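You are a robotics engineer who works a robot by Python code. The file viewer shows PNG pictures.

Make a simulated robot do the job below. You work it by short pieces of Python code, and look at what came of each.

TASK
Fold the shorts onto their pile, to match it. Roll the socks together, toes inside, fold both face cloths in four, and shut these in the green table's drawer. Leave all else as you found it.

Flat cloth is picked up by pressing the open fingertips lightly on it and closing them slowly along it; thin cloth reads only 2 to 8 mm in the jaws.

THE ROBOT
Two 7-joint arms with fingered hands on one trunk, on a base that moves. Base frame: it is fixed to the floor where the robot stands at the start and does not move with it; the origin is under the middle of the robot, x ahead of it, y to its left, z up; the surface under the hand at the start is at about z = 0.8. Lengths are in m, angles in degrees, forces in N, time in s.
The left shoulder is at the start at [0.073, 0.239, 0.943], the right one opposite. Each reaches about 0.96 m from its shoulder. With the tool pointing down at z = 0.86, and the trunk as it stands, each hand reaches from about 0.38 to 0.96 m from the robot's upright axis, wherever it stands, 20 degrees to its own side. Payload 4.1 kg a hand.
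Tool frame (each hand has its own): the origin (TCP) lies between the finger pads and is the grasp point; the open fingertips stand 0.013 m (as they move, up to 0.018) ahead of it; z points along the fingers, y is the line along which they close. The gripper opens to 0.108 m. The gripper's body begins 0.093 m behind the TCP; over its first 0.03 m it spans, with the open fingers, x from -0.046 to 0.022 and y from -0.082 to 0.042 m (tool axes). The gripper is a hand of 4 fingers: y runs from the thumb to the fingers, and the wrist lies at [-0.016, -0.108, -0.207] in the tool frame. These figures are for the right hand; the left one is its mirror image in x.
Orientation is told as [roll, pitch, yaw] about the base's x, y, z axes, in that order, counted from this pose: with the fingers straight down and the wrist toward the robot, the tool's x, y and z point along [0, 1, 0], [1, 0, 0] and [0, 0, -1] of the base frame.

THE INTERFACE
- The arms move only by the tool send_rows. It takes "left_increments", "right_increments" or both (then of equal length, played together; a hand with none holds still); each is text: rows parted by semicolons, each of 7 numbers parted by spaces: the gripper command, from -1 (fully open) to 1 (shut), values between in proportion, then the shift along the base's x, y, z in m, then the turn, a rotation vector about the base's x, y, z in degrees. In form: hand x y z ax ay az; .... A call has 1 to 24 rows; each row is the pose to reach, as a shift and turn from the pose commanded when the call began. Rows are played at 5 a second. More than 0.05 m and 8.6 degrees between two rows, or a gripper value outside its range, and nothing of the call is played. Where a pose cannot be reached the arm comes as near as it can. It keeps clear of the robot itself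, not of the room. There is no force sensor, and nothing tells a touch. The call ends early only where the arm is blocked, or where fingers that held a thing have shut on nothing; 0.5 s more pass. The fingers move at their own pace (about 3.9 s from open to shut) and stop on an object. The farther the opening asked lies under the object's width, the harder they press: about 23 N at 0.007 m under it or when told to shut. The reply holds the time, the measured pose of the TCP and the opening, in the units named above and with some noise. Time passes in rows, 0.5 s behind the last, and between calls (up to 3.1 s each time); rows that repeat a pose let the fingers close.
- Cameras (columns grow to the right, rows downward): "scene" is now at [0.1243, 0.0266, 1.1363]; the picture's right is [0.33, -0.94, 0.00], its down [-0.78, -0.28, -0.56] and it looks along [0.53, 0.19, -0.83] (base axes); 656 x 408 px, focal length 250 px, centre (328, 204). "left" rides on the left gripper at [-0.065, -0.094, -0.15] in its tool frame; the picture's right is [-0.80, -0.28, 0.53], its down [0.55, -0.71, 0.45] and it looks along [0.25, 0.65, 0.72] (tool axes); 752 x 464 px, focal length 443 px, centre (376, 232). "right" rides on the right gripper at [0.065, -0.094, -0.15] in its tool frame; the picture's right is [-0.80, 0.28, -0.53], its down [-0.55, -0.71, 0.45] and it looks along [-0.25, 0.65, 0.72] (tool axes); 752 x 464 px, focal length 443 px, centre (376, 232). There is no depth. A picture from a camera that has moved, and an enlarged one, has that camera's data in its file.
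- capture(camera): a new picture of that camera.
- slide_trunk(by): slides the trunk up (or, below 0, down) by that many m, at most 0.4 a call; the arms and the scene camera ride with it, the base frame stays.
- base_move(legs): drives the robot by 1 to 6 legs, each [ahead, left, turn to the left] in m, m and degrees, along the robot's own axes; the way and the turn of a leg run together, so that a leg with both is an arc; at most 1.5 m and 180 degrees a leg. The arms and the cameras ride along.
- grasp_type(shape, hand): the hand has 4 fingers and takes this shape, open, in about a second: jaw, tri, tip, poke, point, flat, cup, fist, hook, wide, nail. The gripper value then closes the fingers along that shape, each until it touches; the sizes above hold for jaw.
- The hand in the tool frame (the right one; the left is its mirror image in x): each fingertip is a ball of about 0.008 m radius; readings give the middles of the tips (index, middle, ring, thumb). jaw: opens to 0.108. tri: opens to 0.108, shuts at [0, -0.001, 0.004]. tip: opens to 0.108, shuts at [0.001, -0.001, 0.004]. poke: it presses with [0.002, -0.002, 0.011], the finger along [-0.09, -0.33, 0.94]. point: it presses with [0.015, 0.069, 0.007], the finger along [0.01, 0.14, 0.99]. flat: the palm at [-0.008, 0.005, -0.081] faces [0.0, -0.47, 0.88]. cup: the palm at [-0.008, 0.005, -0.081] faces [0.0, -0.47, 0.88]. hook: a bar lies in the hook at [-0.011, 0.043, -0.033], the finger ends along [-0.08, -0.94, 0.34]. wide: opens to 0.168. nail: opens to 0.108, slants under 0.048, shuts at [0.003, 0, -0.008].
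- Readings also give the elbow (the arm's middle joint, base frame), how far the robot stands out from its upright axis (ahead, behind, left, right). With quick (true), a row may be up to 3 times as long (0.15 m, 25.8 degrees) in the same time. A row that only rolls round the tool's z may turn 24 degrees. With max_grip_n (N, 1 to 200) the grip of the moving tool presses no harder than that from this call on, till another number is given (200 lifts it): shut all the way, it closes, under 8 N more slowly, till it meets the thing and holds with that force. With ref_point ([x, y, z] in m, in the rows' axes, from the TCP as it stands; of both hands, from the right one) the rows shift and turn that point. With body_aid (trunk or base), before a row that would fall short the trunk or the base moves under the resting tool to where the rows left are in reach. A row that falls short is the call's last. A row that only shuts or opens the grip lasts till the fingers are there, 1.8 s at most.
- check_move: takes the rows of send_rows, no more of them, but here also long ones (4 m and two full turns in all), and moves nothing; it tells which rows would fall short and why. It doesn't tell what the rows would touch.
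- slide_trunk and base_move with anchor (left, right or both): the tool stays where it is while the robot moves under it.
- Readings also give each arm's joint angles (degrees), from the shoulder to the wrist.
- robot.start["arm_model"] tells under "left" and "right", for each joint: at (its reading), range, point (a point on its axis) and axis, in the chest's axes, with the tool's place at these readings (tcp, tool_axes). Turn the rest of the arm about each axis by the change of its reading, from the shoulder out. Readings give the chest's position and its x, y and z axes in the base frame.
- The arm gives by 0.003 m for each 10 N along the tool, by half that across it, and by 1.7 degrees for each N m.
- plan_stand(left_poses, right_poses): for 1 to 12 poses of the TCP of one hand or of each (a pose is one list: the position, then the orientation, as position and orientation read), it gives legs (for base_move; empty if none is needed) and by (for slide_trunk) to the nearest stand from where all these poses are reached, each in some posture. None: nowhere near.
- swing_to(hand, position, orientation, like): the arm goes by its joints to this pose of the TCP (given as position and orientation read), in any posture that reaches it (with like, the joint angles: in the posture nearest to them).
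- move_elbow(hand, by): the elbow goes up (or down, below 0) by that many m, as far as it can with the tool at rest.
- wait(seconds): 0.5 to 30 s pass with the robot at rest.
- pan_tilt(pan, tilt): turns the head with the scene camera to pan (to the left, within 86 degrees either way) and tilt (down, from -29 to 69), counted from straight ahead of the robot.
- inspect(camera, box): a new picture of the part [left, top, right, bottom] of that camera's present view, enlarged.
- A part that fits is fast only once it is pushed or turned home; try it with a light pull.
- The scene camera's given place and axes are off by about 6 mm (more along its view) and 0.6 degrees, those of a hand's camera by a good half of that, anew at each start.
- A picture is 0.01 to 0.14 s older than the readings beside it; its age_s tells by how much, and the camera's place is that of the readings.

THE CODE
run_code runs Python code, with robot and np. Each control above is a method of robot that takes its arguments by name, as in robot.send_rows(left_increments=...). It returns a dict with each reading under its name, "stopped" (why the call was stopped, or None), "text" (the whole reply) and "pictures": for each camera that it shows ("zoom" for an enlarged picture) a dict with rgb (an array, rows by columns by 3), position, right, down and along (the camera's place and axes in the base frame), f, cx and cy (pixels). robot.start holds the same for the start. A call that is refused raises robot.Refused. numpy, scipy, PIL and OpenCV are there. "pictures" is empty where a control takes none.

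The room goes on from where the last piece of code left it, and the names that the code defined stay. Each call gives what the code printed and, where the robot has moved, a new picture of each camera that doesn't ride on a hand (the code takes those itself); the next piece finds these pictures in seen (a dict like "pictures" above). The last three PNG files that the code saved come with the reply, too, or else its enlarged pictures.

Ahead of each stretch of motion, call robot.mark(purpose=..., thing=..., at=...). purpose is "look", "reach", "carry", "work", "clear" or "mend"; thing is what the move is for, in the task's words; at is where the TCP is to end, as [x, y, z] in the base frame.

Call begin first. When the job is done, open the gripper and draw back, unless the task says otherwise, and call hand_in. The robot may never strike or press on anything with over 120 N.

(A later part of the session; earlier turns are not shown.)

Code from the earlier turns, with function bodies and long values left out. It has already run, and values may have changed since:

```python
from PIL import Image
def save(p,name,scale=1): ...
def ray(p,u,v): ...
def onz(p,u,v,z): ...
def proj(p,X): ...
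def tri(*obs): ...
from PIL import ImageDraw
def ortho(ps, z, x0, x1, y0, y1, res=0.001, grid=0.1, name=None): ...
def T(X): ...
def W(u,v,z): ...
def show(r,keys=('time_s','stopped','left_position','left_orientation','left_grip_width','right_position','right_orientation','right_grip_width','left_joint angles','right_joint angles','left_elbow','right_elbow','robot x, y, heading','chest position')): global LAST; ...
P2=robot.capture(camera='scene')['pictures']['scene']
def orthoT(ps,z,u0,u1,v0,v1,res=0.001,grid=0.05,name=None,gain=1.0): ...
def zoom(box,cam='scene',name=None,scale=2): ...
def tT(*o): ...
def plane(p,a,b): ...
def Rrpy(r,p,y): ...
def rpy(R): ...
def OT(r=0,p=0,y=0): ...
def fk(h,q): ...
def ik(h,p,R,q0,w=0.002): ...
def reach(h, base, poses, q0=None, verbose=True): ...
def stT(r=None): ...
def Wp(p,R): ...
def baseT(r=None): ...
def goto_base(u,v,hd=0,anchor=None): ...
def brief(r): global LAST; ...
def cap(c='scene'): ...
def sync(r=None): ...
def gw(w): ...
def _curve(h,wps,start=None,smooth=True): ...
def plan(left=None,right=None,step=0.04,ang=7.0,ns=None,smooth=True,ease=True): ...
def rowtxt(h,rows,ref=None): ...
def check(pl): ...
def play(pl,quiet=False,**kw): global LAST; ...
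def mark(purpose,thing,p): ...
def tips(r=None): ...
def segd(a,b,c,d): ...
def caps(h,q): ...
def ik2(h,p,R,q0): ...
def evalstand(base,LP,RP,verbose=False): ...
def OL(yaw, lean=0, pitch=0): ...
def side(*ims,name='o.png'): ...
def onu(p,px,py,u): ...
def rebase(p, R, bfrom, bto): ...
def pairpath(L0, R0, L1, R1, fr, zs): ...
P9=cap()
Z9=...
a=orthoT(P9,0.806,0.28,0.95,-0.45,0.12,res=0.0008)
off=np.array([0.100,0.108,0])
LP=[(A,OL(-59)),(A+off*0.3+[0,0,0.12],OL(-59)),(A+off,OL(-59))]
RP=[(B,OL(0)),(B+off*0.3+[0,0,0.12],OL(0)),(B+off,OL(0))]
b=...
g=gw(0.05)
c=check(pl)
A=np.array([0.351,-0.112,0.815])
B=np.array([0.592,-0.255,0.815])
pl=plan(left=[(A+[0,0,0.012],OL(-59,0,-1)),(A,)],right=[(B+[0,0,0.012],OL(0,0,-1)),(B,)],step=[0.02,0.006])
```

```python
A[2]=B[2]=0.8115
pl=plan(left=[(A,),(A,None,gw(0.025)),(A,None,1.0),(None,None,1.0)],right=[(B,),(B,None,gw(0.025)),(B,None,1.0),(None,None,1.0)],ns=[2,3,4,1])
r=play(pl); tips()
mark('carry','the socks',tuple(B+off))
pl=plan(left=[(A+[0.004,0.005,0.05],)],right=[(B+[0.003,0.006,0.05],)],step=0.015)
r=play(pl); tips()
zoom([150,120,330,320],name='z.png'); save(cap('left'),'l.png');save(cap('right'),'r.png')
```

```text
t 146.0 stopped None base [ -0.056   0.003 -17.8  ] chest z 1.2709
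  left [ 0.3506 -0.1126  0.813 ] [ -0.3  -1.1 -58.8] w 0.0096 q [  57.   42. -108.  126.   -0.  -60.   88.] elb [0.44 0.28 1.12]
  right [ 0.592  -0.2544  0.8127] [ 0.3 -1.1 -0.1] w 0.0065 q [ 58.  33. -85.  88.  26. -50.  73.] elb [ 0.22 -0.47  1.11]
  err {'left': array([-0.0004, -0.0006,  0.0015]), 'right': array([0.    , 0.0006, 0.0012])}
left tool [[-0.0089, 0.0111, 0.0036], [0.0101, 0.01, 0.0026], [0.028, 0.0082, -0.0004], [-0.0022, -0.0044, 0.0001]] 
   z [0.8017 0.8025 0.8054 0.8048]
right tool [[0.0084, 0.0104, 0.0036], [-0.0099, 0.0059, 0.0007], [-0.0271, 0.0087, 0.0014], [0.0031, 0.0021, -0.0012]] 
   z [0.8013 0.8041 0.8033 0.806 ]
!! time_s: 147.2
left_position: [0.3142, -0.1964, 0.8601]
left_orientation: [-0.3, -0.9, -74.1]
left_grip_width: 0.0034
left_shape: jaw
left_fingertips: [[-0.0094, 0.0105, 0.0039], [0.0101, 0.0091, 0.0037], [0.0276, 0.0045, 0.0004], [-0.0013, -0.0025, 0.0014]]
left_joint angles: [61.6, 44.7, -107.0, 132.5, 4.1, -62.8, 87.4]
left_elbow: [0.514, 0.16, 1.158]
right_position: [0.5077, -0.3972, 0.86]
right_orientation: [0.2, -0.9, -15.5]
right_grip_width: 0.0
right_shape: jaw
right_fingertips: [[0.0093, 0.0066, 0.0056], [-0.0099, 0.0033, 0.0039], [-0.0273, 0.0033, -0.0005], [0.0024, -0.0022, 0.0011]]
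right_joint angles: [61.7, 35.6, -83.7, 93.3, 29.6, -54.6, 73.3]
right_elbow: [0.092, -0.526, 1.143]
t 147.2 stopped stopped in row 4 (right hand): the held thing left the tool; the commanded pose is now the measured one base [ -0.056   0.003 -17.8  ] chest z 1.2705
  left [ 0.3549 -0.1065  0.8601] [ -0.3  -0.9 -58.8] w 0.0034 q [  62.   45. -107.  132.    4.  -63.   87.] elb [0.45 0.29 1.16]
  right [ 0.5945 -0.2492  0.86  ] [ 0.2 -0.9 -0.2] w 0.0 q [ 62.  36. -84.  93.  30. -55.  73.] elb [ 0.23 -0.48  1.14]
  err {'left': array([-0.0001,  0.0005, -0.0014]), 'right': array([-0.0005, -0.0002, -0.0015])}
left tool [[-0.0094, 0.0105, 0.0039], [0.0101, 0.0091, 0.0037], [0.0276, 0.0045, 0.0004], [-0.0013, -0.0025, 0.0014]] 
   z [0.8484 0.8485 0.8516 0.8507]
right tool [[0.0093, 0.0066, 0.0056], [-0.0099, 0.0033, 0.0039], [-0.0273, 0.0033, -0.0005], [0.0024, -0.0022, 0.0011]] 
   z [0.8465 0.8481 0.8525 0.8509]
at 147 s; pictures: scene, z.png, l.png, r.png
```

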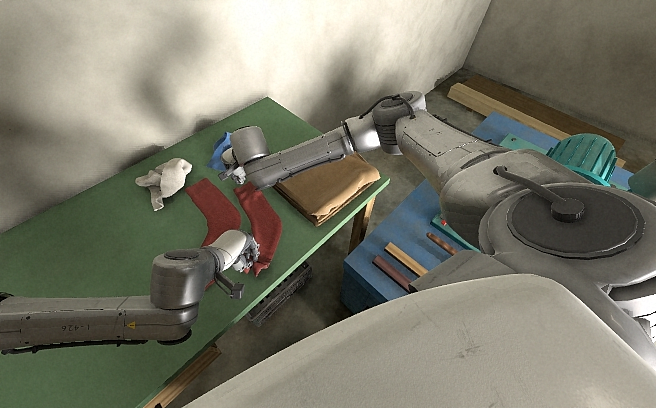

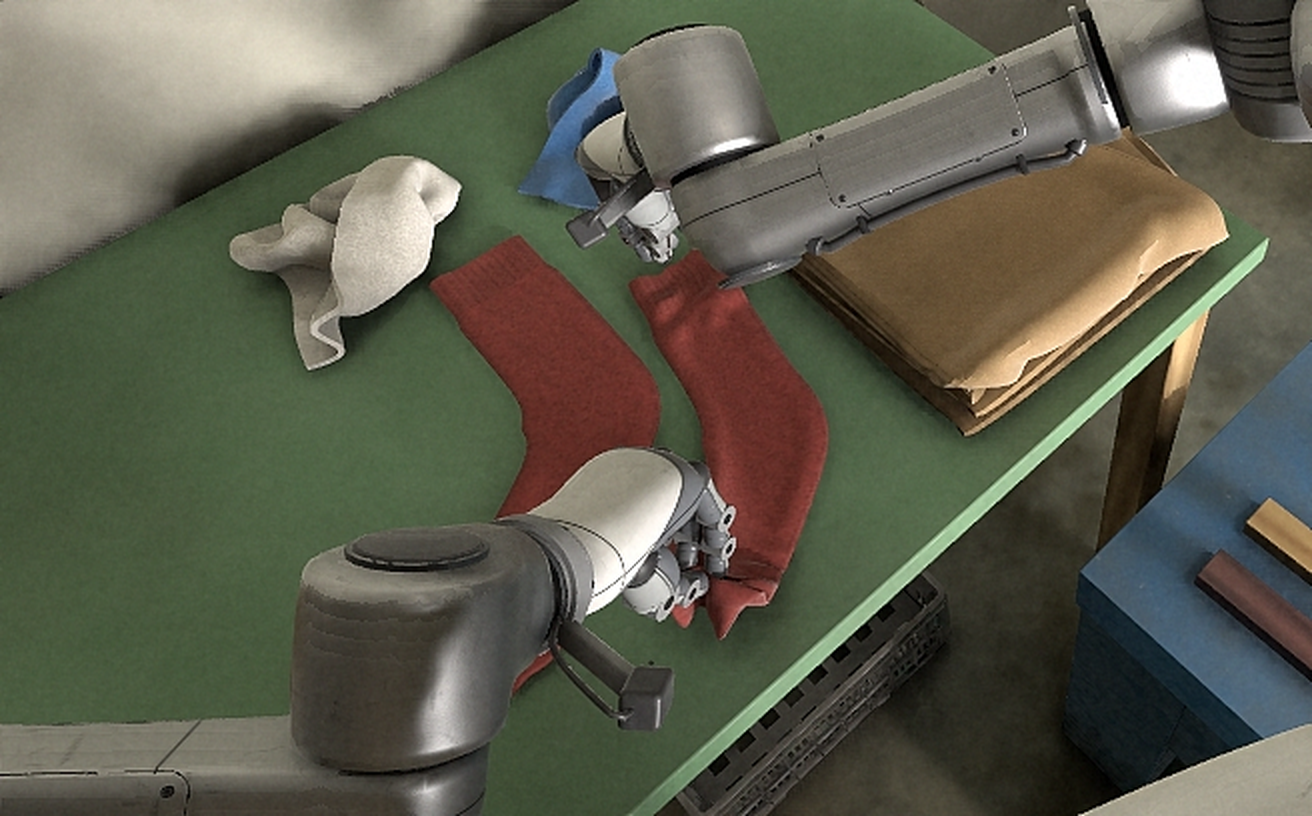

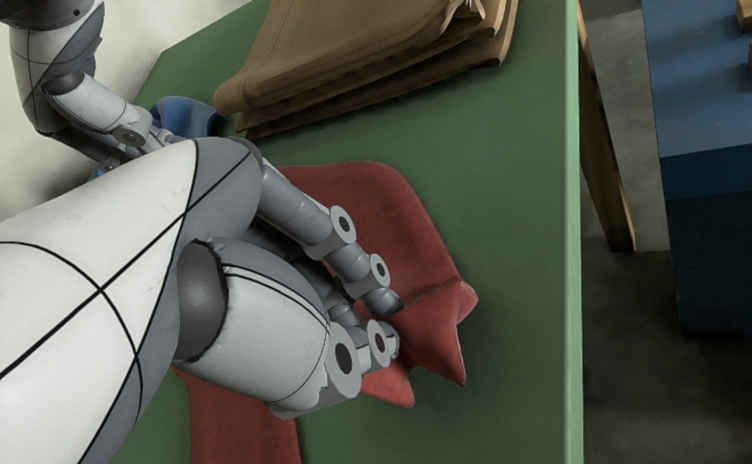

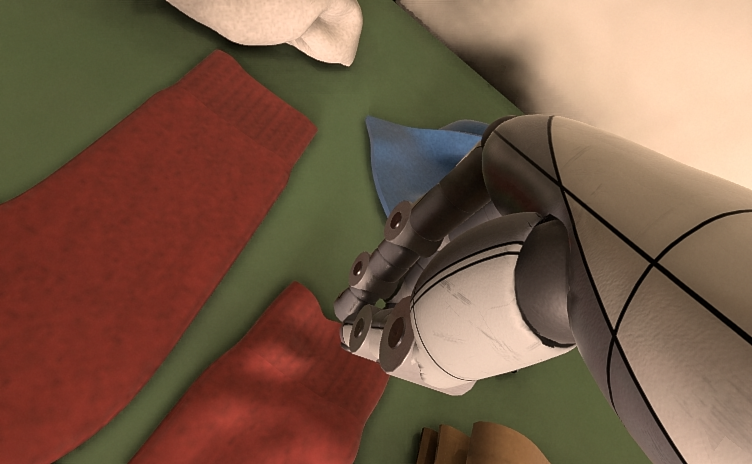

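```python
Rx=cap('right'); cc=T(onz(Rx,297,282,0.806)); print(cc,T(onz(Rx,335,320,0.806)),T(onz(Rx,385,380,0.806)))
mark('mend','the socks',(cc[0]-0.025,-0.255,0.811))
B=np.array([cc[0]-0.026,cc[1]-0.036,0.8108]); print(B)
pl=plan(right=[(B+[0,0,0.035],OL(0,0,-1.5),gw(0.05)),(B+[0,0,0.02],None,gw(0.07)),(B+[0,0,0.01],None,gw(0.07)),(B,)],ns=[9,4,2,2])
r=play(pl); tips()
save(cap('right'),'r0.png')
pl=plan(right=[(B,None,gw(0.035)),(B,None,1.0),(None,None,1.0)],ns=[4,5,1])
r=play(pl); tips(); save(cap('right'),'r.png')
```

```text
[ 0.6251 -0.223   0.806 ] [ 0.6172 -0.2508  0.806 ] [ 0.6016 -0.2897  0.806 ]
[ 0.5991 -0.259   0.8108]
t 151.2 stopped None base [ -0.056   0.003 -17.8  ] chest z 1.2708
  left [ 0.3547 -0.1063  0.8605] [ -0.3  -0.9 -58.8] w 0.0025 q [  62.   45. -107.  132.    4.  -63.   87.] elb [0.45 0.29 1.16]
  right [ 0.5996 -0.2592  0.8145] [-0.2 -1.4 -0.1] w 0.0719 q [ 58.  33. -84.  86.  26. -50.  72.] elb [ 0.22 -0.47  1.11]
  err {'right': array([ 0.0005, -0.0001,  0.0037])}
left tool [[-0.0094, 0.0105, 0.0039], [0.0101, 0.0091, 0.0037], [0.0279, 0.0038, 0.0], [-0.0013, -0.0025, 0.0014]] 
   z [0.8488 0.8489 0.8524 0.8511]
right tool [[0.0085, 0.0419, 0.0048], [-0.0099, 0.0431, 0.0032], [-0.0266, 0.0429, 0.0004], [-0.0047, -0.0431, 0.0031]] 
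   z [0.8027 0.8044 0.8072 0.8024]
t 156.2 stopped None base [ -0.056   0.003 -17.8  ] chest z 1.2706
  left [ 0.3551 -0.1064  0.8604] [ -0.3  -0.9 -58.8] w 0.0025 q [  62.   45. -107.  132.    4.  -63.   87.] elb [0.45 0.29 1.16]
  right [ 0.599  -0.259   0.8124] [-0.1 -1.8 -0.1] w 0.0099 q [ 57.  33. -84.  86.  25. -50.  73.] elb [ 0.22 -0.47  1.11]
  err {'right': array([-0.0001, -0.    ,  0.0016])}
left tool [[-0.0094, 0.0105, 0.0039], [0.0101, 0.0091, 0.0037], [0.0279, 0.0038, 0.0], [-0.0013, -0.0025, 0.0014]] 
   z [0.8487 0.8488 0.8523 0.851 ]
right tool [[0.0079, 0.0117, 0.0039], [-0.0095, 0.0116, 0.0022], [-0.0283, 0.0084, 0.0007], [0.0025, -0.0039, 0.0001]] 
   z [0.8009 0.8026 0.804  0.8042]
at 156 s; pictures: scene, r0.png, r.png
```

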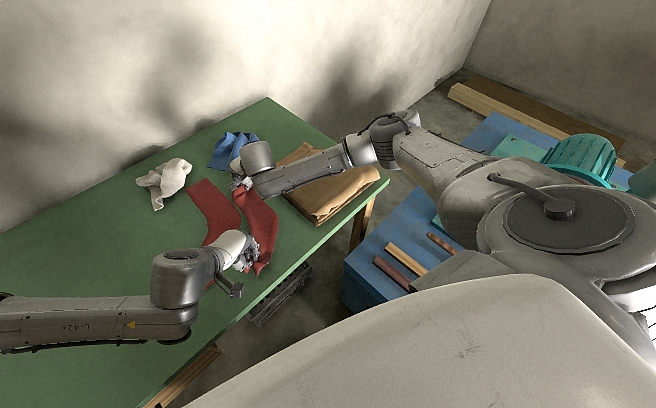

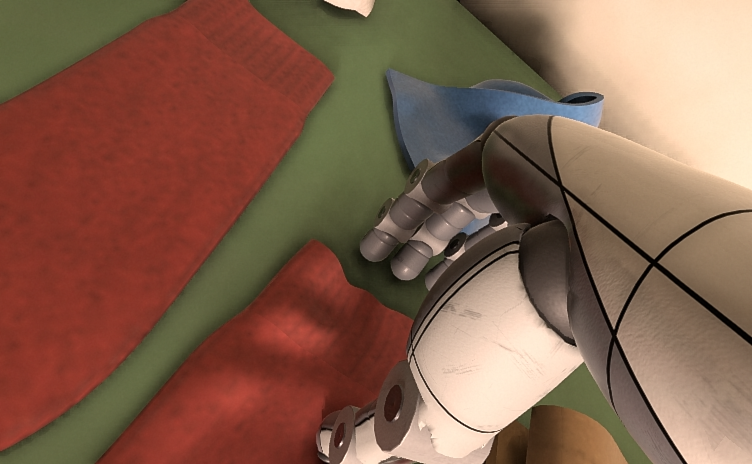

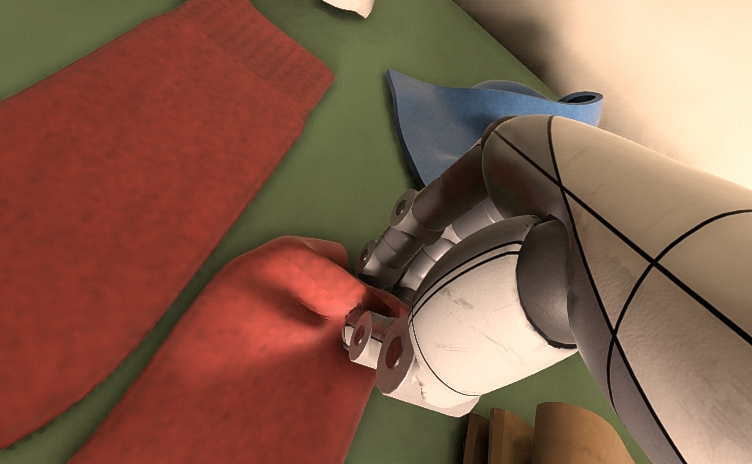

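```python
mark('carry','the socks',(0.675,-0.151,0.83))
A1=np.array([0.462,-0.023,0.84]);B1=np.array([0.675,-0.151,0.84])
pl=plan(left=[((0.36,-0.103,0.865),),((0.39,-0.085,0.91),),((0.43,-0.05,0.905),),(A1+[-0.005,-0.005,0.02],)],right=[((0.598,-0.255,0.86),),((0.615,-0.225,0.91),),((0.648,-0.183,0.905),),(B1+[-0.005,-0.005,0.02],)],step=0.018)
c=check(pl)
if 'every row' in c['text']:
    r=play(pl); tips(); Zq=zoom([130,120,310,320],name='z.png'); save(cap('left'),'l.png');save(cap('right'),'r.png')
```

```text
check (13 rows): every row is in reach
left fingertips at the last pose, as now bent (base frame): [[0.427, -0.161, 0.856], [0.445, -0.153, 0.856], [0.461, -0.144, 0.86], [0.431, -0.145, 0.859]]
right fingertips at the last pose, as now bent (base frame): [[0.619, -0.322, 0.856], [0.615, -0.34, 0.857], [0.607, -0.356, 0.86], [0.602, -0.324, 0.86]]
t 159.4 stopped None base [ -0.056   0.003 -17.8  ] chest z 1.2708
  left [ 0.4568 -0.0273  0.8602] [ -0.3  -0.9 -58.8] w 0.0025 q [  62.   61. -105.  126.    7.  -41.   79.] elb [0.43 0.38 1.22]
  right [ 0.67   -0.1558  0.8606] [-0.1 -1.6 -0.1] w 0.0047 q [ 68.  18. -85.  73.  34. -53.  71.] elb [ 0.29 -0.38  1.14]
  err {'left': array([-0.0002,  0.0007,  0.0002]), 'right': array([-0.    ,  0.0002,  0.0006])}
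left tool [[-0.0094, 0.0105, 0.0039], [0.0101, 0.0091, 0.0037], [0.0279, 0.0038, 0.0], [-0.0013, -0.0025, 0.0014]] 
   z [0.8485 0.8486 0.8521 0.8508]
right tool [[0.0108, 0.0104, 0.0042], [-0.0102, 0.0124, 0.0042], [-0.0277, 0.0046, -0.0001], [0.001, -0.003, 0.0007]] 
   z [0.8487 0.8488 0.8529 0.8518]
at 159 s; pictures: scene, z.png, l.png, r.png
```

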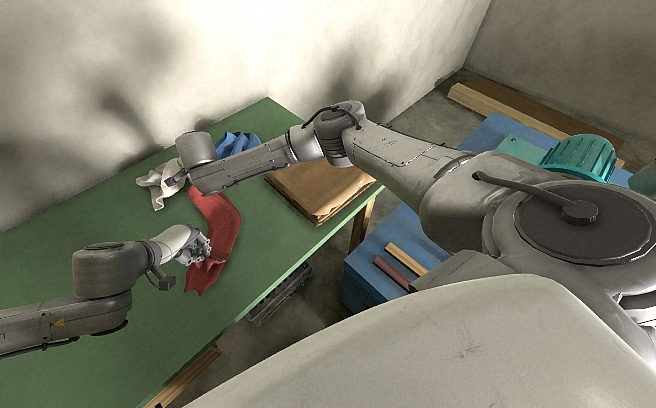

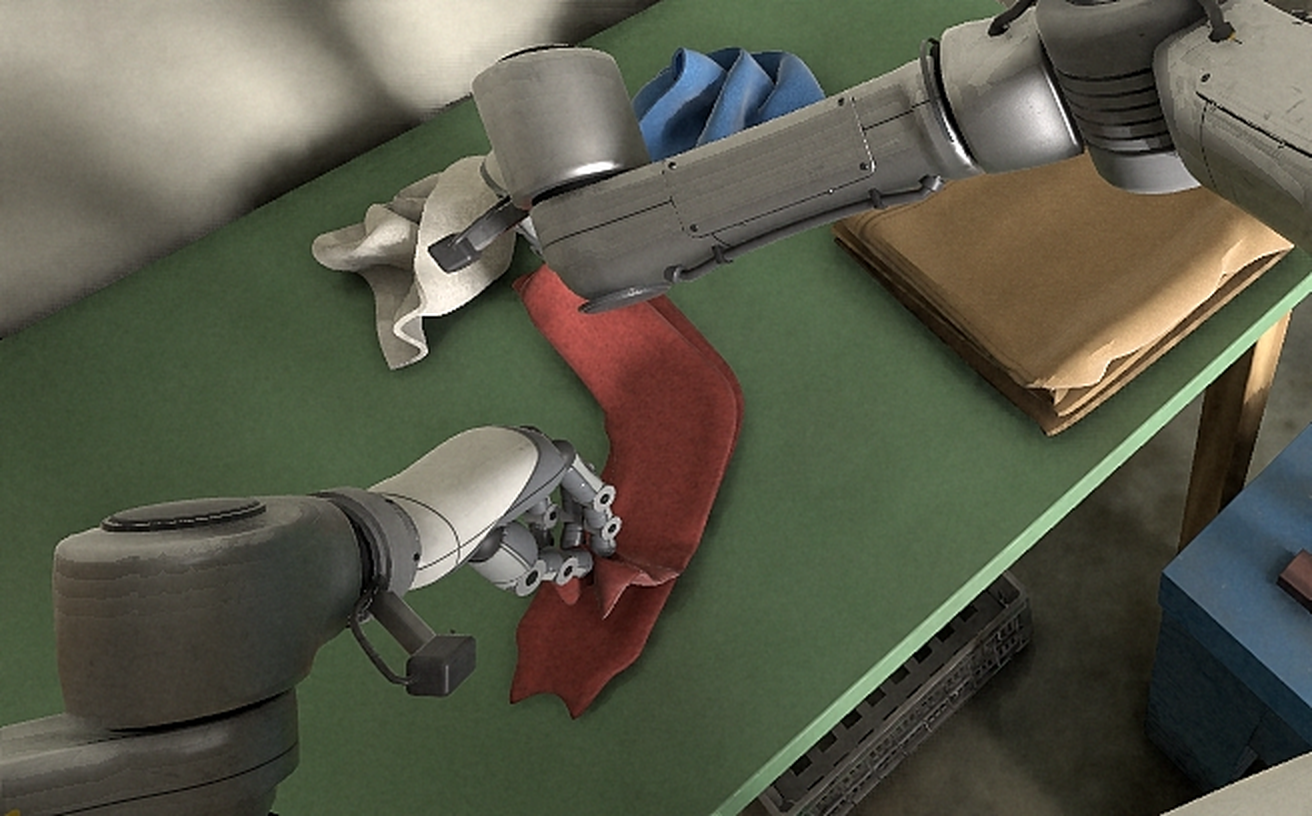

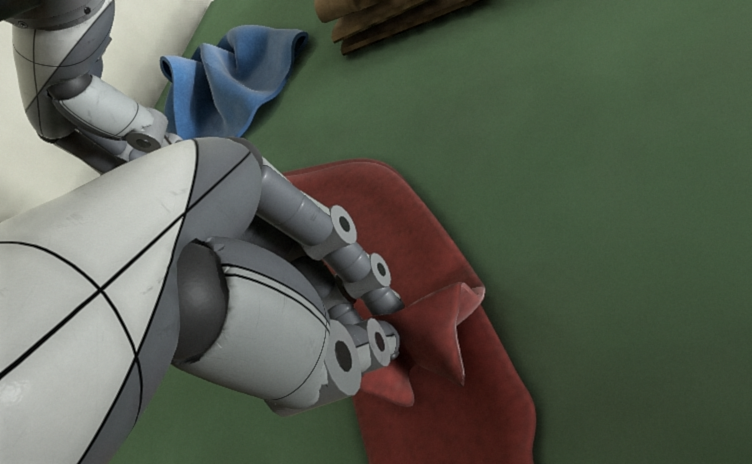

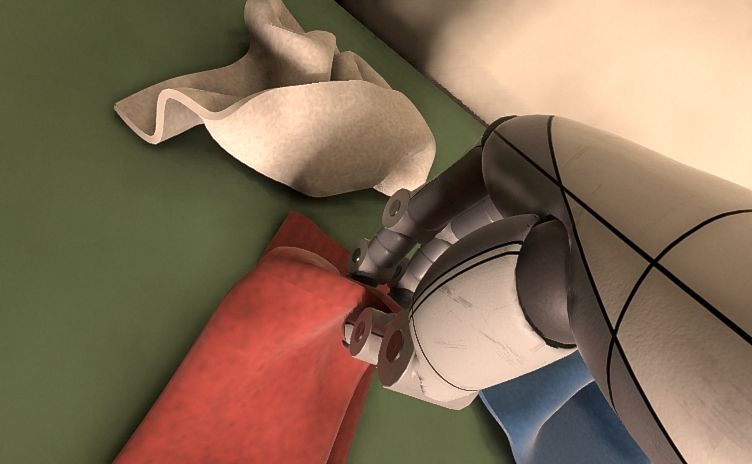

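```python
df=np.array([np.cos(np.radians(-59)),np.sin(np.radians(-59)),0])
A2=np.array([0.457,-0.012,0.8185]);B2=np.array([0.683,-0.154,0.8185])
pl=plan(left=[(A2,),(A2-df*0.02,None,gw(0.045)),(A2-df*0.024+[0,0,0.002],None,gw(0.05)),(A2-df*0.04+[0,0,0.03],None,gw(0.055)),(A2-df*0.09+[0,0,0.075],None,gw(0.06))],
        right=[(B2,),(B2+[0.018,0,0],None,gw(0.04)),(B2+[0.02,0,0.002],None,gw(0.045)),(B2+[0.02,-0.005,0.04],None,gw(0.05)),(B2+[-0.05,-0.10,0.12],None,gw(0.06))],ns=[4,9,2,2,3],smooth=False)
c=check(pl)
if 'every row' in c['text']:
    r=play(pl); Zq=zoom([130,140,290,320],name='z.png'); save(cap('left'),'l.png');save(cap('right'),'r.png')
```

```text
check (21 rows): every row is in reach
left fingertips at the last pose, as now bent (base frame): [[0.407, -0.059, 0.89], [0.425, -0.051, 0.89], [0.441, -0.042, 0.894], [0.41, -0.043, 0.893]]
right fingertips at the last pose, as now bent (base frame): [[0.558, -0.404, 0.935], [0.553, -0.424, 0.935], [0.541, -0.44, 0.939], [0.542, -0.409, 0.938]]
t 164.8 stopped None base [ -0.056   0.003 -17.8  ] chest z 1.2707
  left [0.4097 0.0656 0.8941] [ -0.3  -0.9 -58.8] w 0.058 q [  57.   78. -106.  139.   -1.  -39.   77.] elb [0.37 0.47 1.25]
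  right [ 0.6325 -0.2533  0.939 ] [-0.1 -1.6 -0.1] w 0.0592 q [ 70.  36. -81.  93.  39. -56.  69.] elb [ 0.25 -0.48  1.19]
  err {'left': array([-0.0009,  0.0005,  0.0006]), 'right': array([-0.0005,  0.0007,  0.0005])}
at 165 s; pictures: scene, z.png, l.png, r.png
```

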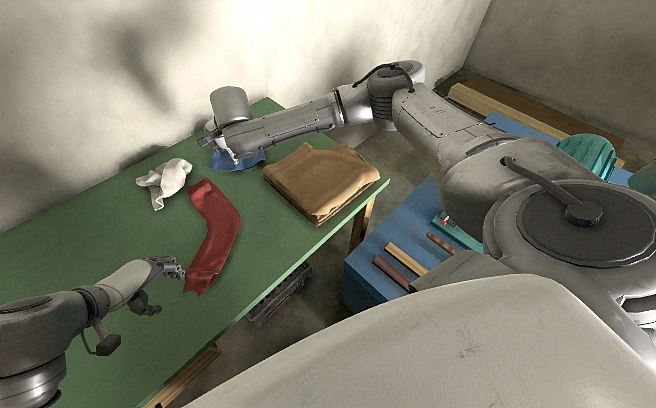

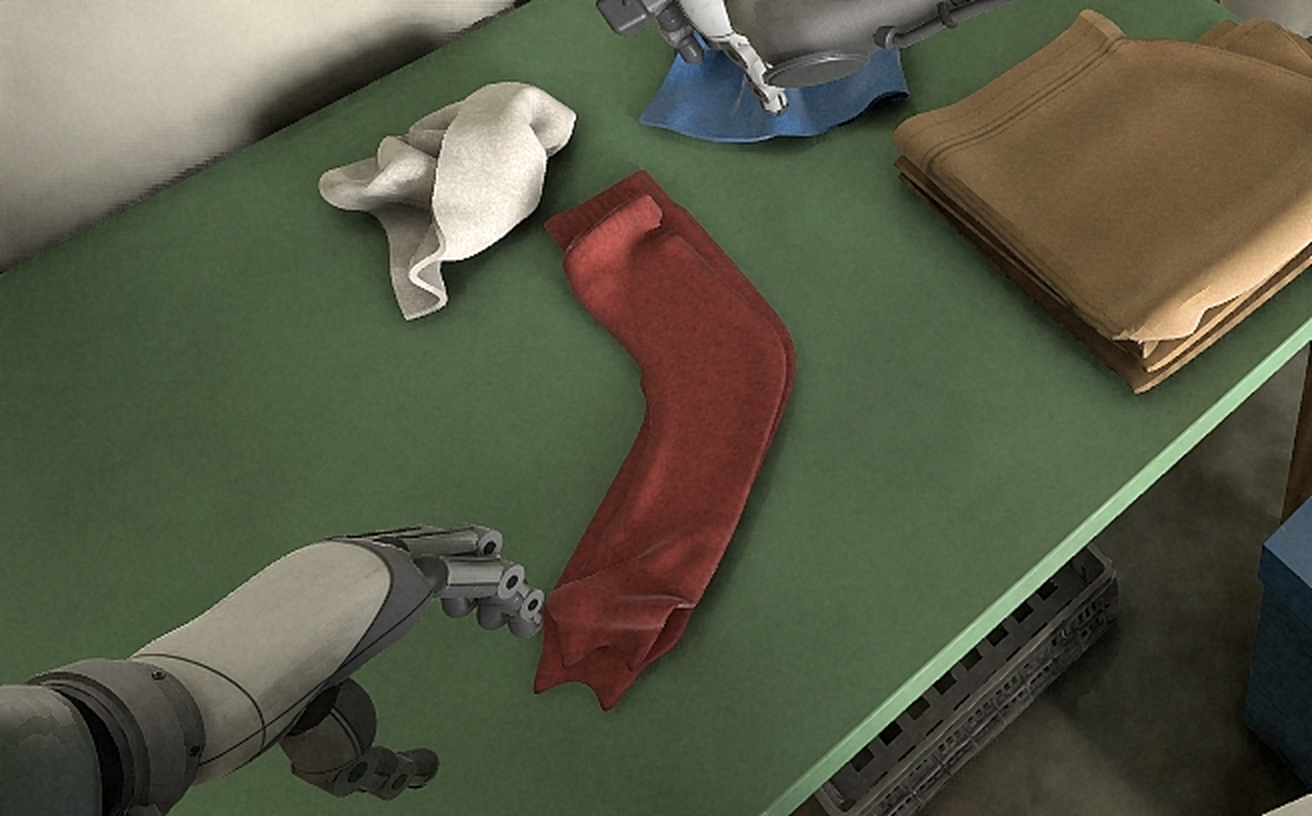

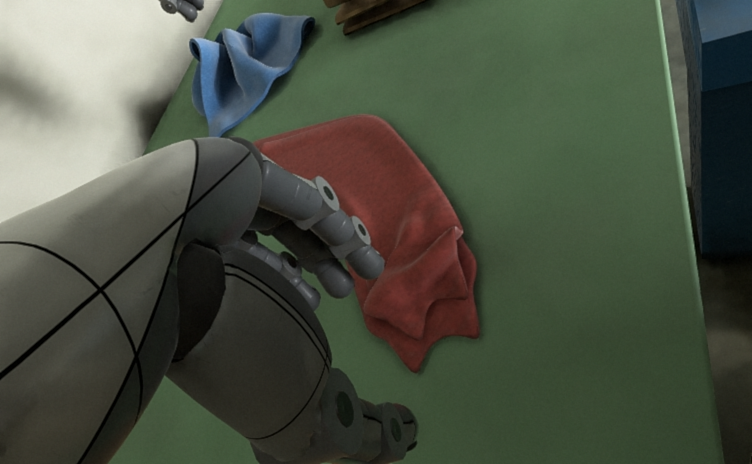

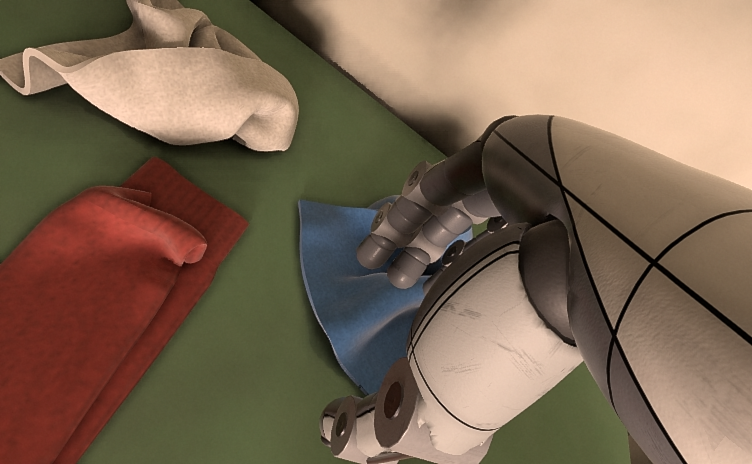

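```python
Lx=cap('left'); Zq=zoom([165,170,265,305])
side(orthoT(Zq,0.807,0.36,0.78,-0.24,0.1,res=0.0005),orthoT(Lx,0.807,0.36,0.78,-0.24,0.1,res=0.0005))
print('notch low',T(onz(Lx,441,337,0.805)),'top',T(onz(Lx,437,299,0.81)))
```

```text
notch low [0.4251 0.0464 0.805 ] top [0.4283 0.0241 0.81  ]
at 165 s; pictures: o.png
```

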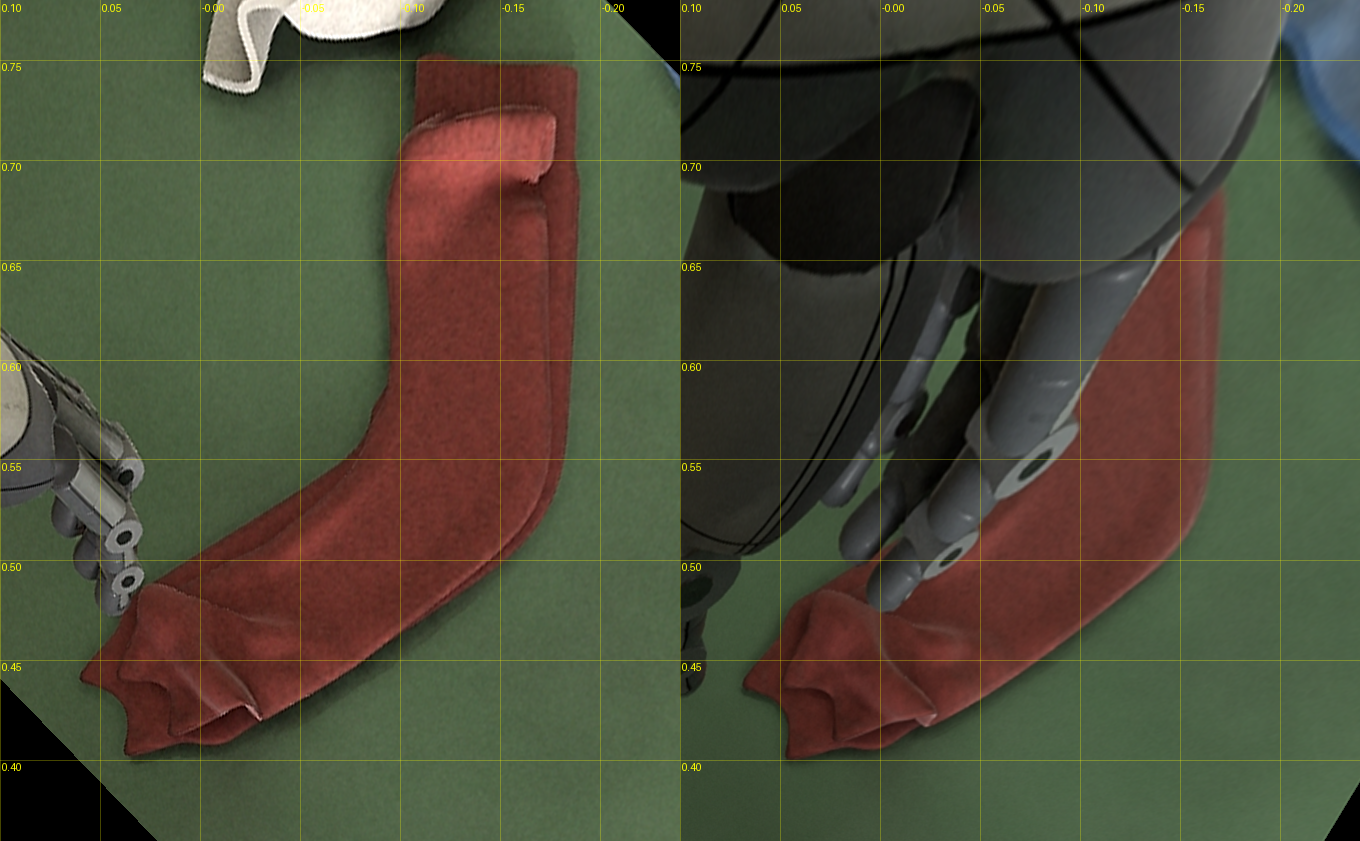

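```python
def tipsW(h,r=None):
    r=r or LAST; return np.array(r[h+'_position'])+np.array(r[h+'_fingertips'])@Rrpy(*r[h+'_orientation']).T
def overlay(p,pts,rad=0.008,scale=1):
    im=Image.fromarray(np.asarray(p['rgb']).astype(np.uint8)); im=im.resize((int(im.width*scale),int(im.height*scale)),Image.LANCZOS); d=ImageDraw.Draw(im)
    for X in pts:
        c=proj(p,X)*scale; rr=scale*p['f']*rad/np.linalg.norm(np.array(X)-p['position']); d.ellipse([c[0]-rr,c[1]-rr,c[0]+rr,c[1]+rr],outline=(255,255,0))
    return im
zl=zoom([260,200,500,464],cam='left'); zr=zoom([280,200,520,464],cam='right')
side(overlay(zl,tipsW('left')),overlay(zr,tipsW('right')),name='o1.png')
zs=zoom([120,245,200,325]); zs2=zoom([190,110,270,180])
side(overlay(zs,tipsW('left')),overlay(zs2,tipsW('right')),name='o2.png')
```

```text
at 165 s; pictures: o1.png, o2.png
```

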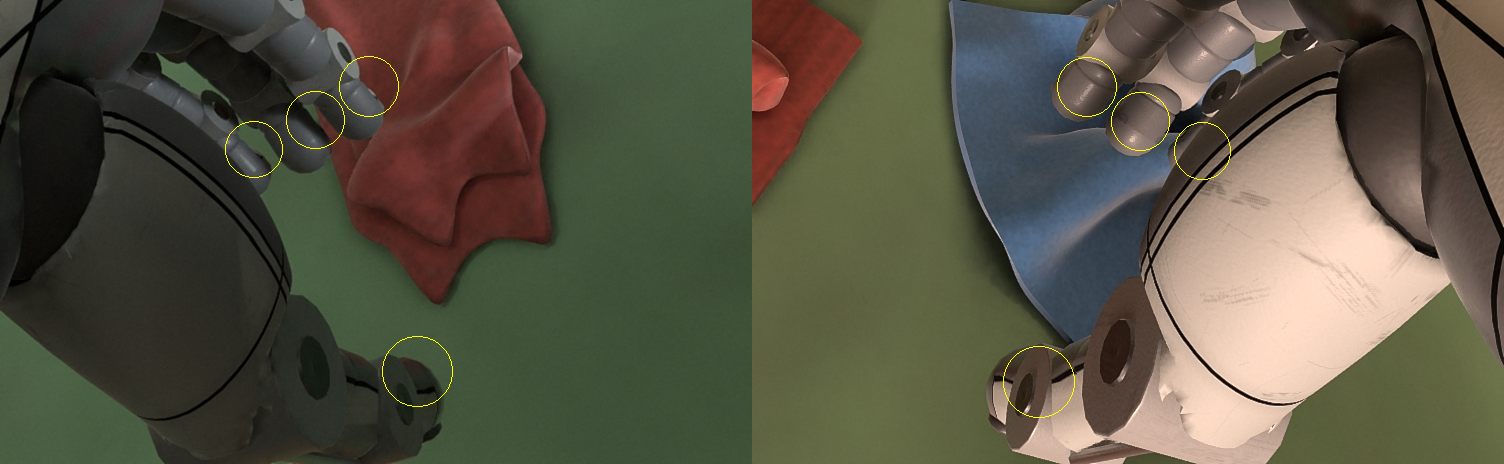

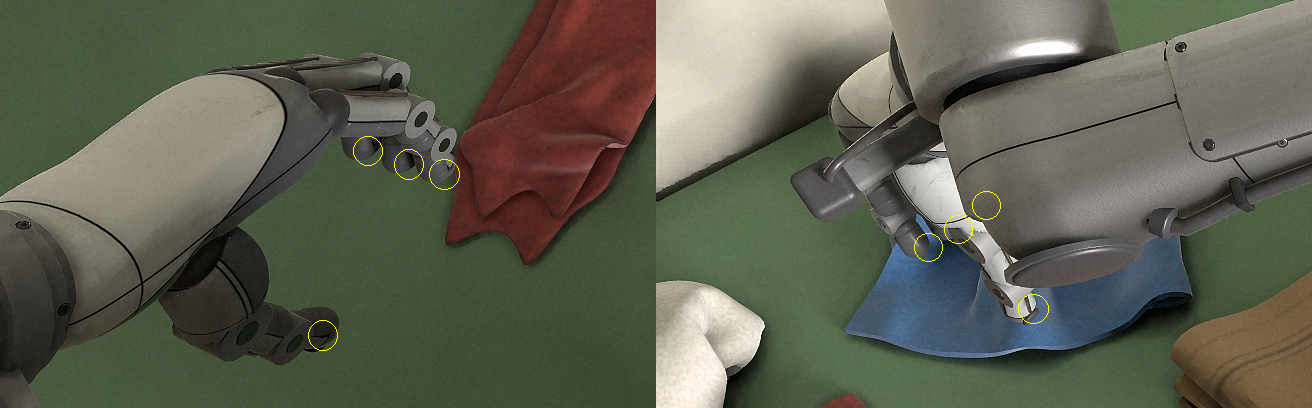

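```python
OFF={'left':(-8,15,0.7,0.2,443.),'right':(-2.3,3,0.7,0.2,443.),'scene':(-1.7,-0.7,0.3,0.7,250.)}
def fix(p,c):
    du,dv,fr,dep,f0=OFF[c]; q=dict(p); s=p['f']/f0
    q['position']=np.array(p['position'])-fr*dep/f0*(du*np.array(p['right'])+dv*np.array(p['down']))
    q['cx']=p['cx']+(1-fr)*du*s; q['cy']=p['cy']+(1-fr)*dv*s; return q
def cap(c='scene'): return fix(robot.capture(camera=c)['pictures'][c],c)
def zoom(box,cam='scene',name=None,scale=2):
    z=fix(robot.inspect(camera=cam,box=[int(b) for b in box])['pictures']['zoom'],cam)
    if name: save(z,name,scale)
    return z
def zat(p,half=0.15,name=None,scale=2):
    P=cap(); X=W(*p); c=proj(P,X); d=(X-P['position'])@P['along']; hh=250*half/d; hw=hh*656/408
    l=np.clip(c[0]-hw,0,max(0,656-2*hw)); t=np.clip(c[1]-hh,0,max(0,408-2*hh))
    return zoom([l,t,min(656,l+2*hw),min(408,t+2*hh)],name=name,scale=scale)
Lx=cap('left'); n1=T(onz(Lx,441,337,0.805)); print('notch low',n1,'top',T(onz(Lx,437,299,0.81)))
zs=zoom([120,245,200,325]); print(T(onz(zs,500,233,0.805)))
def dirv(y): return np.array([np.cos(np.radians(y)),np.sin(np.radians(y)),0])
YF=-61; df=dirv(YF)
C0=np.array([0.428,0.038,0])+df*0.018
for cz in (1.27,1.35):
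    print(cz); reach('left',tuple(baseT())+(cz,),[(C0+[0,0,0.812],OL(YF,0,-30)),(C0+df*0.03+[0,0,0.84],OL(YF,0,20)),(C0+df*0.07+[0,0,0.83],OL(YF,0,60)),(C0+df*0.17+[0,0,0.83],OL(YF,0,60)),(np.array([0.6,-0.14,0.83]),OL(0,0,60)),(np.array([0.6,-0.14,0.83]),OL(0,0,-30))])
```

```text
notch low [0.4217 0.0387 0.805 ] top [0.4249 0.0162 0.81  ]
[0.4231 0.0369 0.805 ]
1.27
left [0.44 0.02 0.81] [  0. -30. -61.] err 0.000 0.0 [  49.   65. -111.  107.  -79.  -39.  146.] elbow [0.39 0.43 1.17]
left [ 0.45 -0.    0.84] [  0.  20. -61.] err 0.000 0.0 [  97.   43. -144.  119.   19.  -24.  100.] elbow [0.48 0.21 1.36]
left [ 0.47 -0.04  0.83] [  0.  60. -61.] err 0.000 0.0 [  82.   26. -109.   86.  101.  -73.   29.] elbow [0.48 0.12 1.24]
left [ 0.52 -0.13  0.83] [  0.  60. -61.] err 0.000 0.0 [  80.    9. -103.   54.  104.  -82.   14.] elbow [0.44 0.03 1.2 ]
left [ 0.6  -0.14  0.83] [ 0. 60.  0.] err 0.007 2.3 [ 71.   7. -68.  21.  91. -88.  42.] elbow [0.43 0.03 1.15]
left [ 0.6  -0.14  0.83] [  0. -30.   0.] err 0.000 0.0 [ 47.  24. -87.  88. -15. -89. 112.] elbow [0.4  0.2  1.04]
1.35
left [0.44 0.02 0.81] [  0. -30. -61.] err 0.000 0.0 [  51.   54. -122.   93.  -81.  -48.  155.] elbow [0.41 0.38 1.21]
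left [ 0.45 -0.    0.84] [  0.  20. -61.] err 0.000 0.0 [  87.   37. -144.  108.    9.  -23.  108.] elbow [0.49 0.2  1.36]
left [ 0.47 -0.04  0.83] [  0.  60. -61.] err 0.000 0.0 [  74.   20. -109.   75.   96.  -71.   25.] elbow [0.46 0.11 1.25]
left [ 0.52 -0.13  0.83] [  0.  60. -61.] err 0.001 0.4 [ 68.  -6. -95.  22.  92. -83.  -1.] elbow [ 0.36 -0.03  1.19]
left [ 0.6  -0.14  0.83] [ 0. 60.  0.] err 0.020 6.7 [ 66.   6. -72.  21.  91. -78.  42.] elbow [0.41 0.04 1.2 ]
left [ 0.6  -0.14  0.83] [  0. -30.   0.] err 0.000 0.0 [ 33.  16. -73.  71. -32. -75. 108.] elbow [0.32 0.19 1.04]
at 165 s; pictures: 247_zoom.png
```

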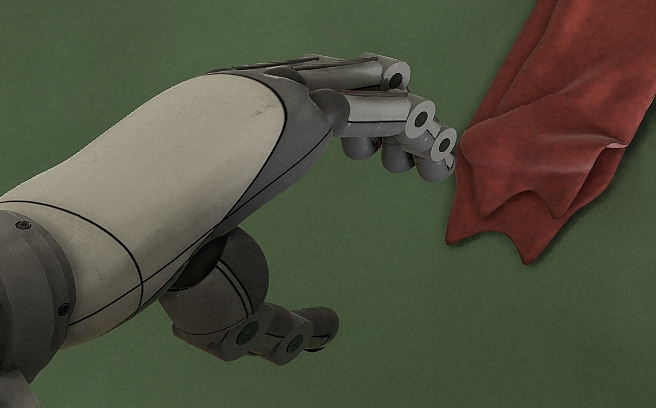

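```python
def byF(F,w,R):
    # TCP pose that puts the finger tips' middle at F
    return np.array(F)-R@np.array([0,w/2+0.008,0.004])
def byTh(Tp,w,R):
    return np.array(Tp)-R@np.array([0,-(w/2+0.008),0.003])
N0=np.array([0.4235,0.038,0])
def S(s,z): return N0+df*s+[0,0,z]
mark('work','the socks',tuple(S(0.045,0.812)))
def pf(s,z,w,p,g=None): R=OL(YF,0,p); return (byF(S(s,z),w,R),R,gw(w) if g is None else g)
pl=plan(left=[pf(0.052,0.85,0.054,-4.5),pf(0.056,0.825,0.054,-4.5),pf(0.056,0.811,0.054,-4.5)],step=[0.025,0.015,0.007])
c=check(pl)
r=play(pl); tips(); save(cap('left'),'l0.png')
```

```text
check (7 rows): every row is in reach
left fingertips at the last pose, as now bent (base frame): [[0.423, -0.133, 0.811], [0.441, -0.129, 0.811], [0.46, -0.125, 0.815], [0.419, -0.059, 0.806]]
t 166.7 stopped None base [ -0.056   0.003 -17.8  ] chest z 1.2701
  left [0.4326 0.0192 0.8152] [ -0.2  -4.2 -60.8] w 0.0546 q [  48.   65. -102.  124.   -8.  -35.   80.] elb [0.39 0.43 1.18]
  right [ 0.6322 -0.2536  0.9391] [-0.1 -1.6 -0.1] w 0.0592 q [ 70.  36. -81.  93.  39. -57.  69.] elb [ 0.25 -0.48  1.19]
  err {'left': array([-0.001 , -0.0006,  0.003 ])}
left tool [[-0.008, 0.0343, 0.0041], [0.0095, 0.0349, 0.0035], [0.0284, 0.0356, 0.0013], [0.0034, -0.0355, 0.0031]] 
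   z [0.8057 0.8062 0.8084 0.8015]
right tool [[0.0089, 0.0377, 0.005], [-0.0092, 0.0375, 0.0041], [-0.028, 0.0378, 0.0001], [-0.0039, -0.0383, 0.0025]] 
   z [0.9271 0.9281 0.9321 0.9275]
at 167 s; pictures: scene, l0.png
```

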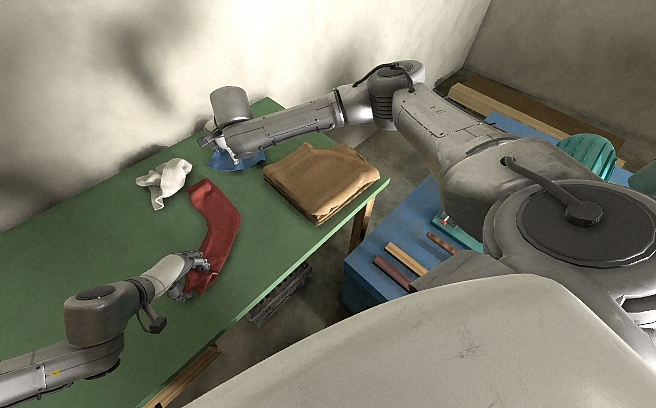

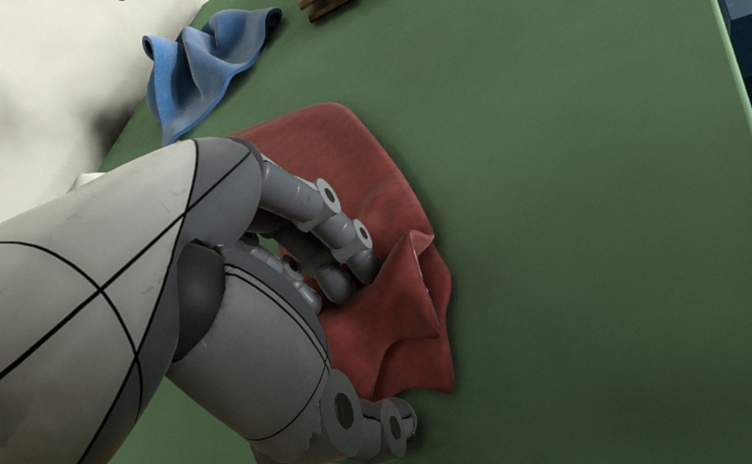

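```python
pl=plan(left=[pf(0.056,0.812,0.03,-8),pf(0.056,0.812,0.008,-16,gw(0.004)),pf(0.056,0.812,0.006,-18,1.0),(None,None,1.0)],ns=[6,6,2,1],smooth=False)
r=play(pl,max_grip_n=12); tips(); save(cap('left'),'l.png'); zat(S(0.05,0.81),0.08,'z.png');
```

```text
t 170.1 stopped None base [ -0.056   0.003 -17.8  ] chest z 1.2704
  left [ 0.4439 -0.0007  0.8129] [  0.1 -18.3 -61. ] w 0.0118 q [ 31.  63. -84. 116. -32. -25.  89.] elb [0.34 0.46 1.11]
  right [ 0.6326 -0.2535  0.9389] [-0.1 -1.6 -0.1] w 0.0592 q [ 70.  36. -81.  93.  39. -56.  69.] elb [ 0.25 -0.48  1.19]
  err {'left': array([-0.0011,  0.0001,  0.0005])}
left tool [[-0.0091, 0.0113, 0.0042], [0.0095, 0.0136, 0.0026], [0.0277, 0.01, -0.0003], [-0.002, -0.0043, 0.0013]] 
   z [0.8044 0.8067 0.8084 0.8023]
right tool [[0.0089, 0.0377, 0.005], [-0.0092, 0.0375, 0.0041], [-0.028, 0.0378, 0.0001], [-0.0039, -0.0383, 0.0025]] 
   z [0.9269 0.9279 0.9319 0.9273]
at 170 s; pictures: scene, l.png, z.png
```

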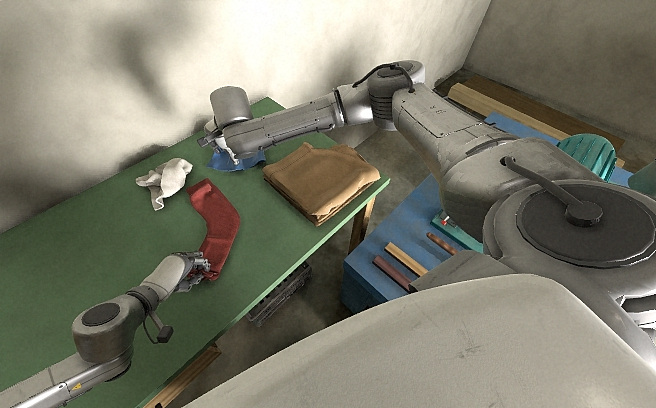

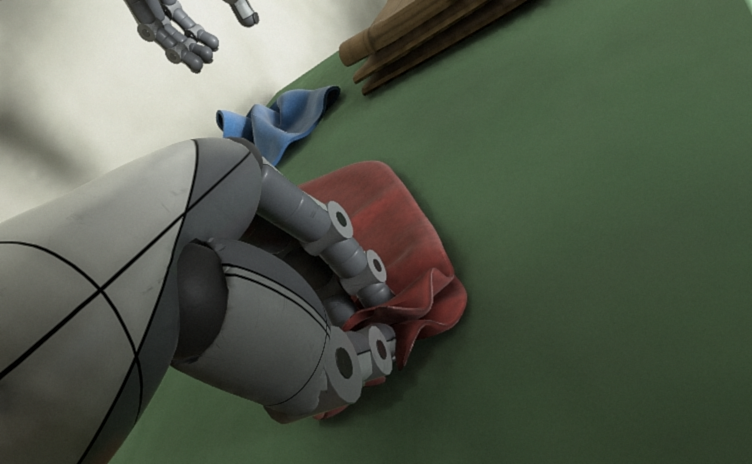

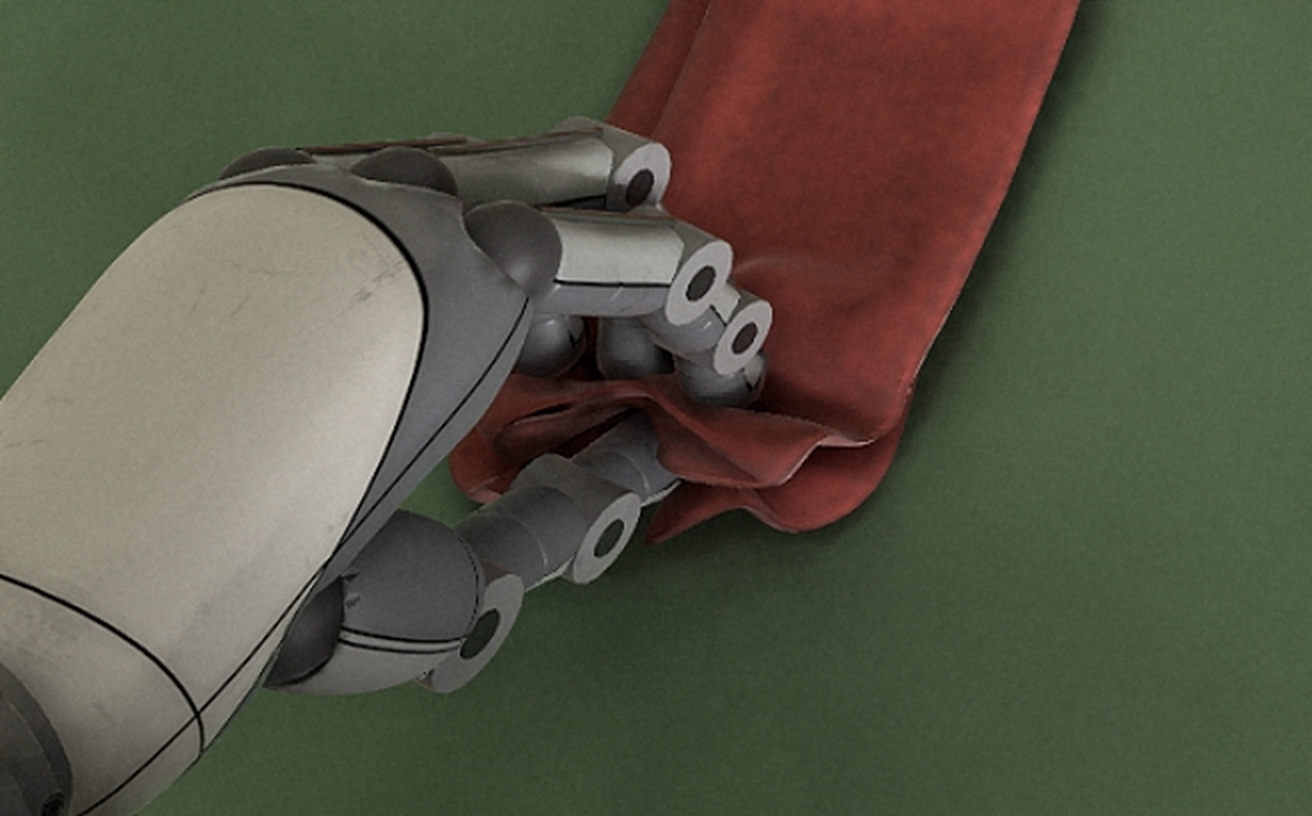

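```python
mark('work','the socks',tuple(S(0.105,0.829)))
pl=plan(left=[(S(0.048,0.833),OL(YF,0,0)),(S(0.072,0.845),OL(YF,0,30)),(S(0.098,0.838),OL(YF,0,52)),(S(0.105,0.829),OL(YF,0,60))])
c=check(pl)
if 'every row' in c['text']:
    r=play(pl); tips(); save(cap('left'),'l.png'); zat(S(0.08,0.81),0.08,'z.png'); save(cap('right'),'r.png')
```

```text
check (12 rows): every row is in reach
left fingertips at the last pose, as now bent (base frame): [[0.435, -0.182, 0.817], [0.453, -0.179, 0.816], [0.472, -0.175, 0.821], [0.441, -0.175, 0.832]]
t 173.0 stopped None base [ -0.056   0.003 -17.8  ] chest z 1.2705
  left [ 0.4731 -0.0552  0.8313] [  0.2  60.1 -60.9] w 0.0059 q [  90.   21. -118.   84.  111.  -65.   26.] elb [0.47 0.08 1.27]
  right [ 0.6318 -0.2547  0.9391] [ 0.  -1.7 -0.1] w 0.0592 q [ 70.  37. -81.  93.  39. -57.  69.] elb [ 0.25 -0.48  1.19]
  err {'left': array([-0.0013, -0.0014,  0.0023])}
left tool [[-0.0089, 0.0091, 0.0046], [0.0094, 0.0074, 0.0031], [0.0277, 0.0069, -0.0003], [-0.0021, -0.0053, 0.0015]] 
   z [0.8131 0.8154 0.8175 0.8271]
right tool [[0.0089, 0.0377, 0.005], [-0.0092, 0.0375, 0.0041], [-0.028, 0.0378, 0.0001], [-0.0039, -0.0383, 0.0025]] 
   z [0.9272 0.9281 0.9321 0.9275]
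at 173 s; pictures: scene, l.png, z.png, r.png
```

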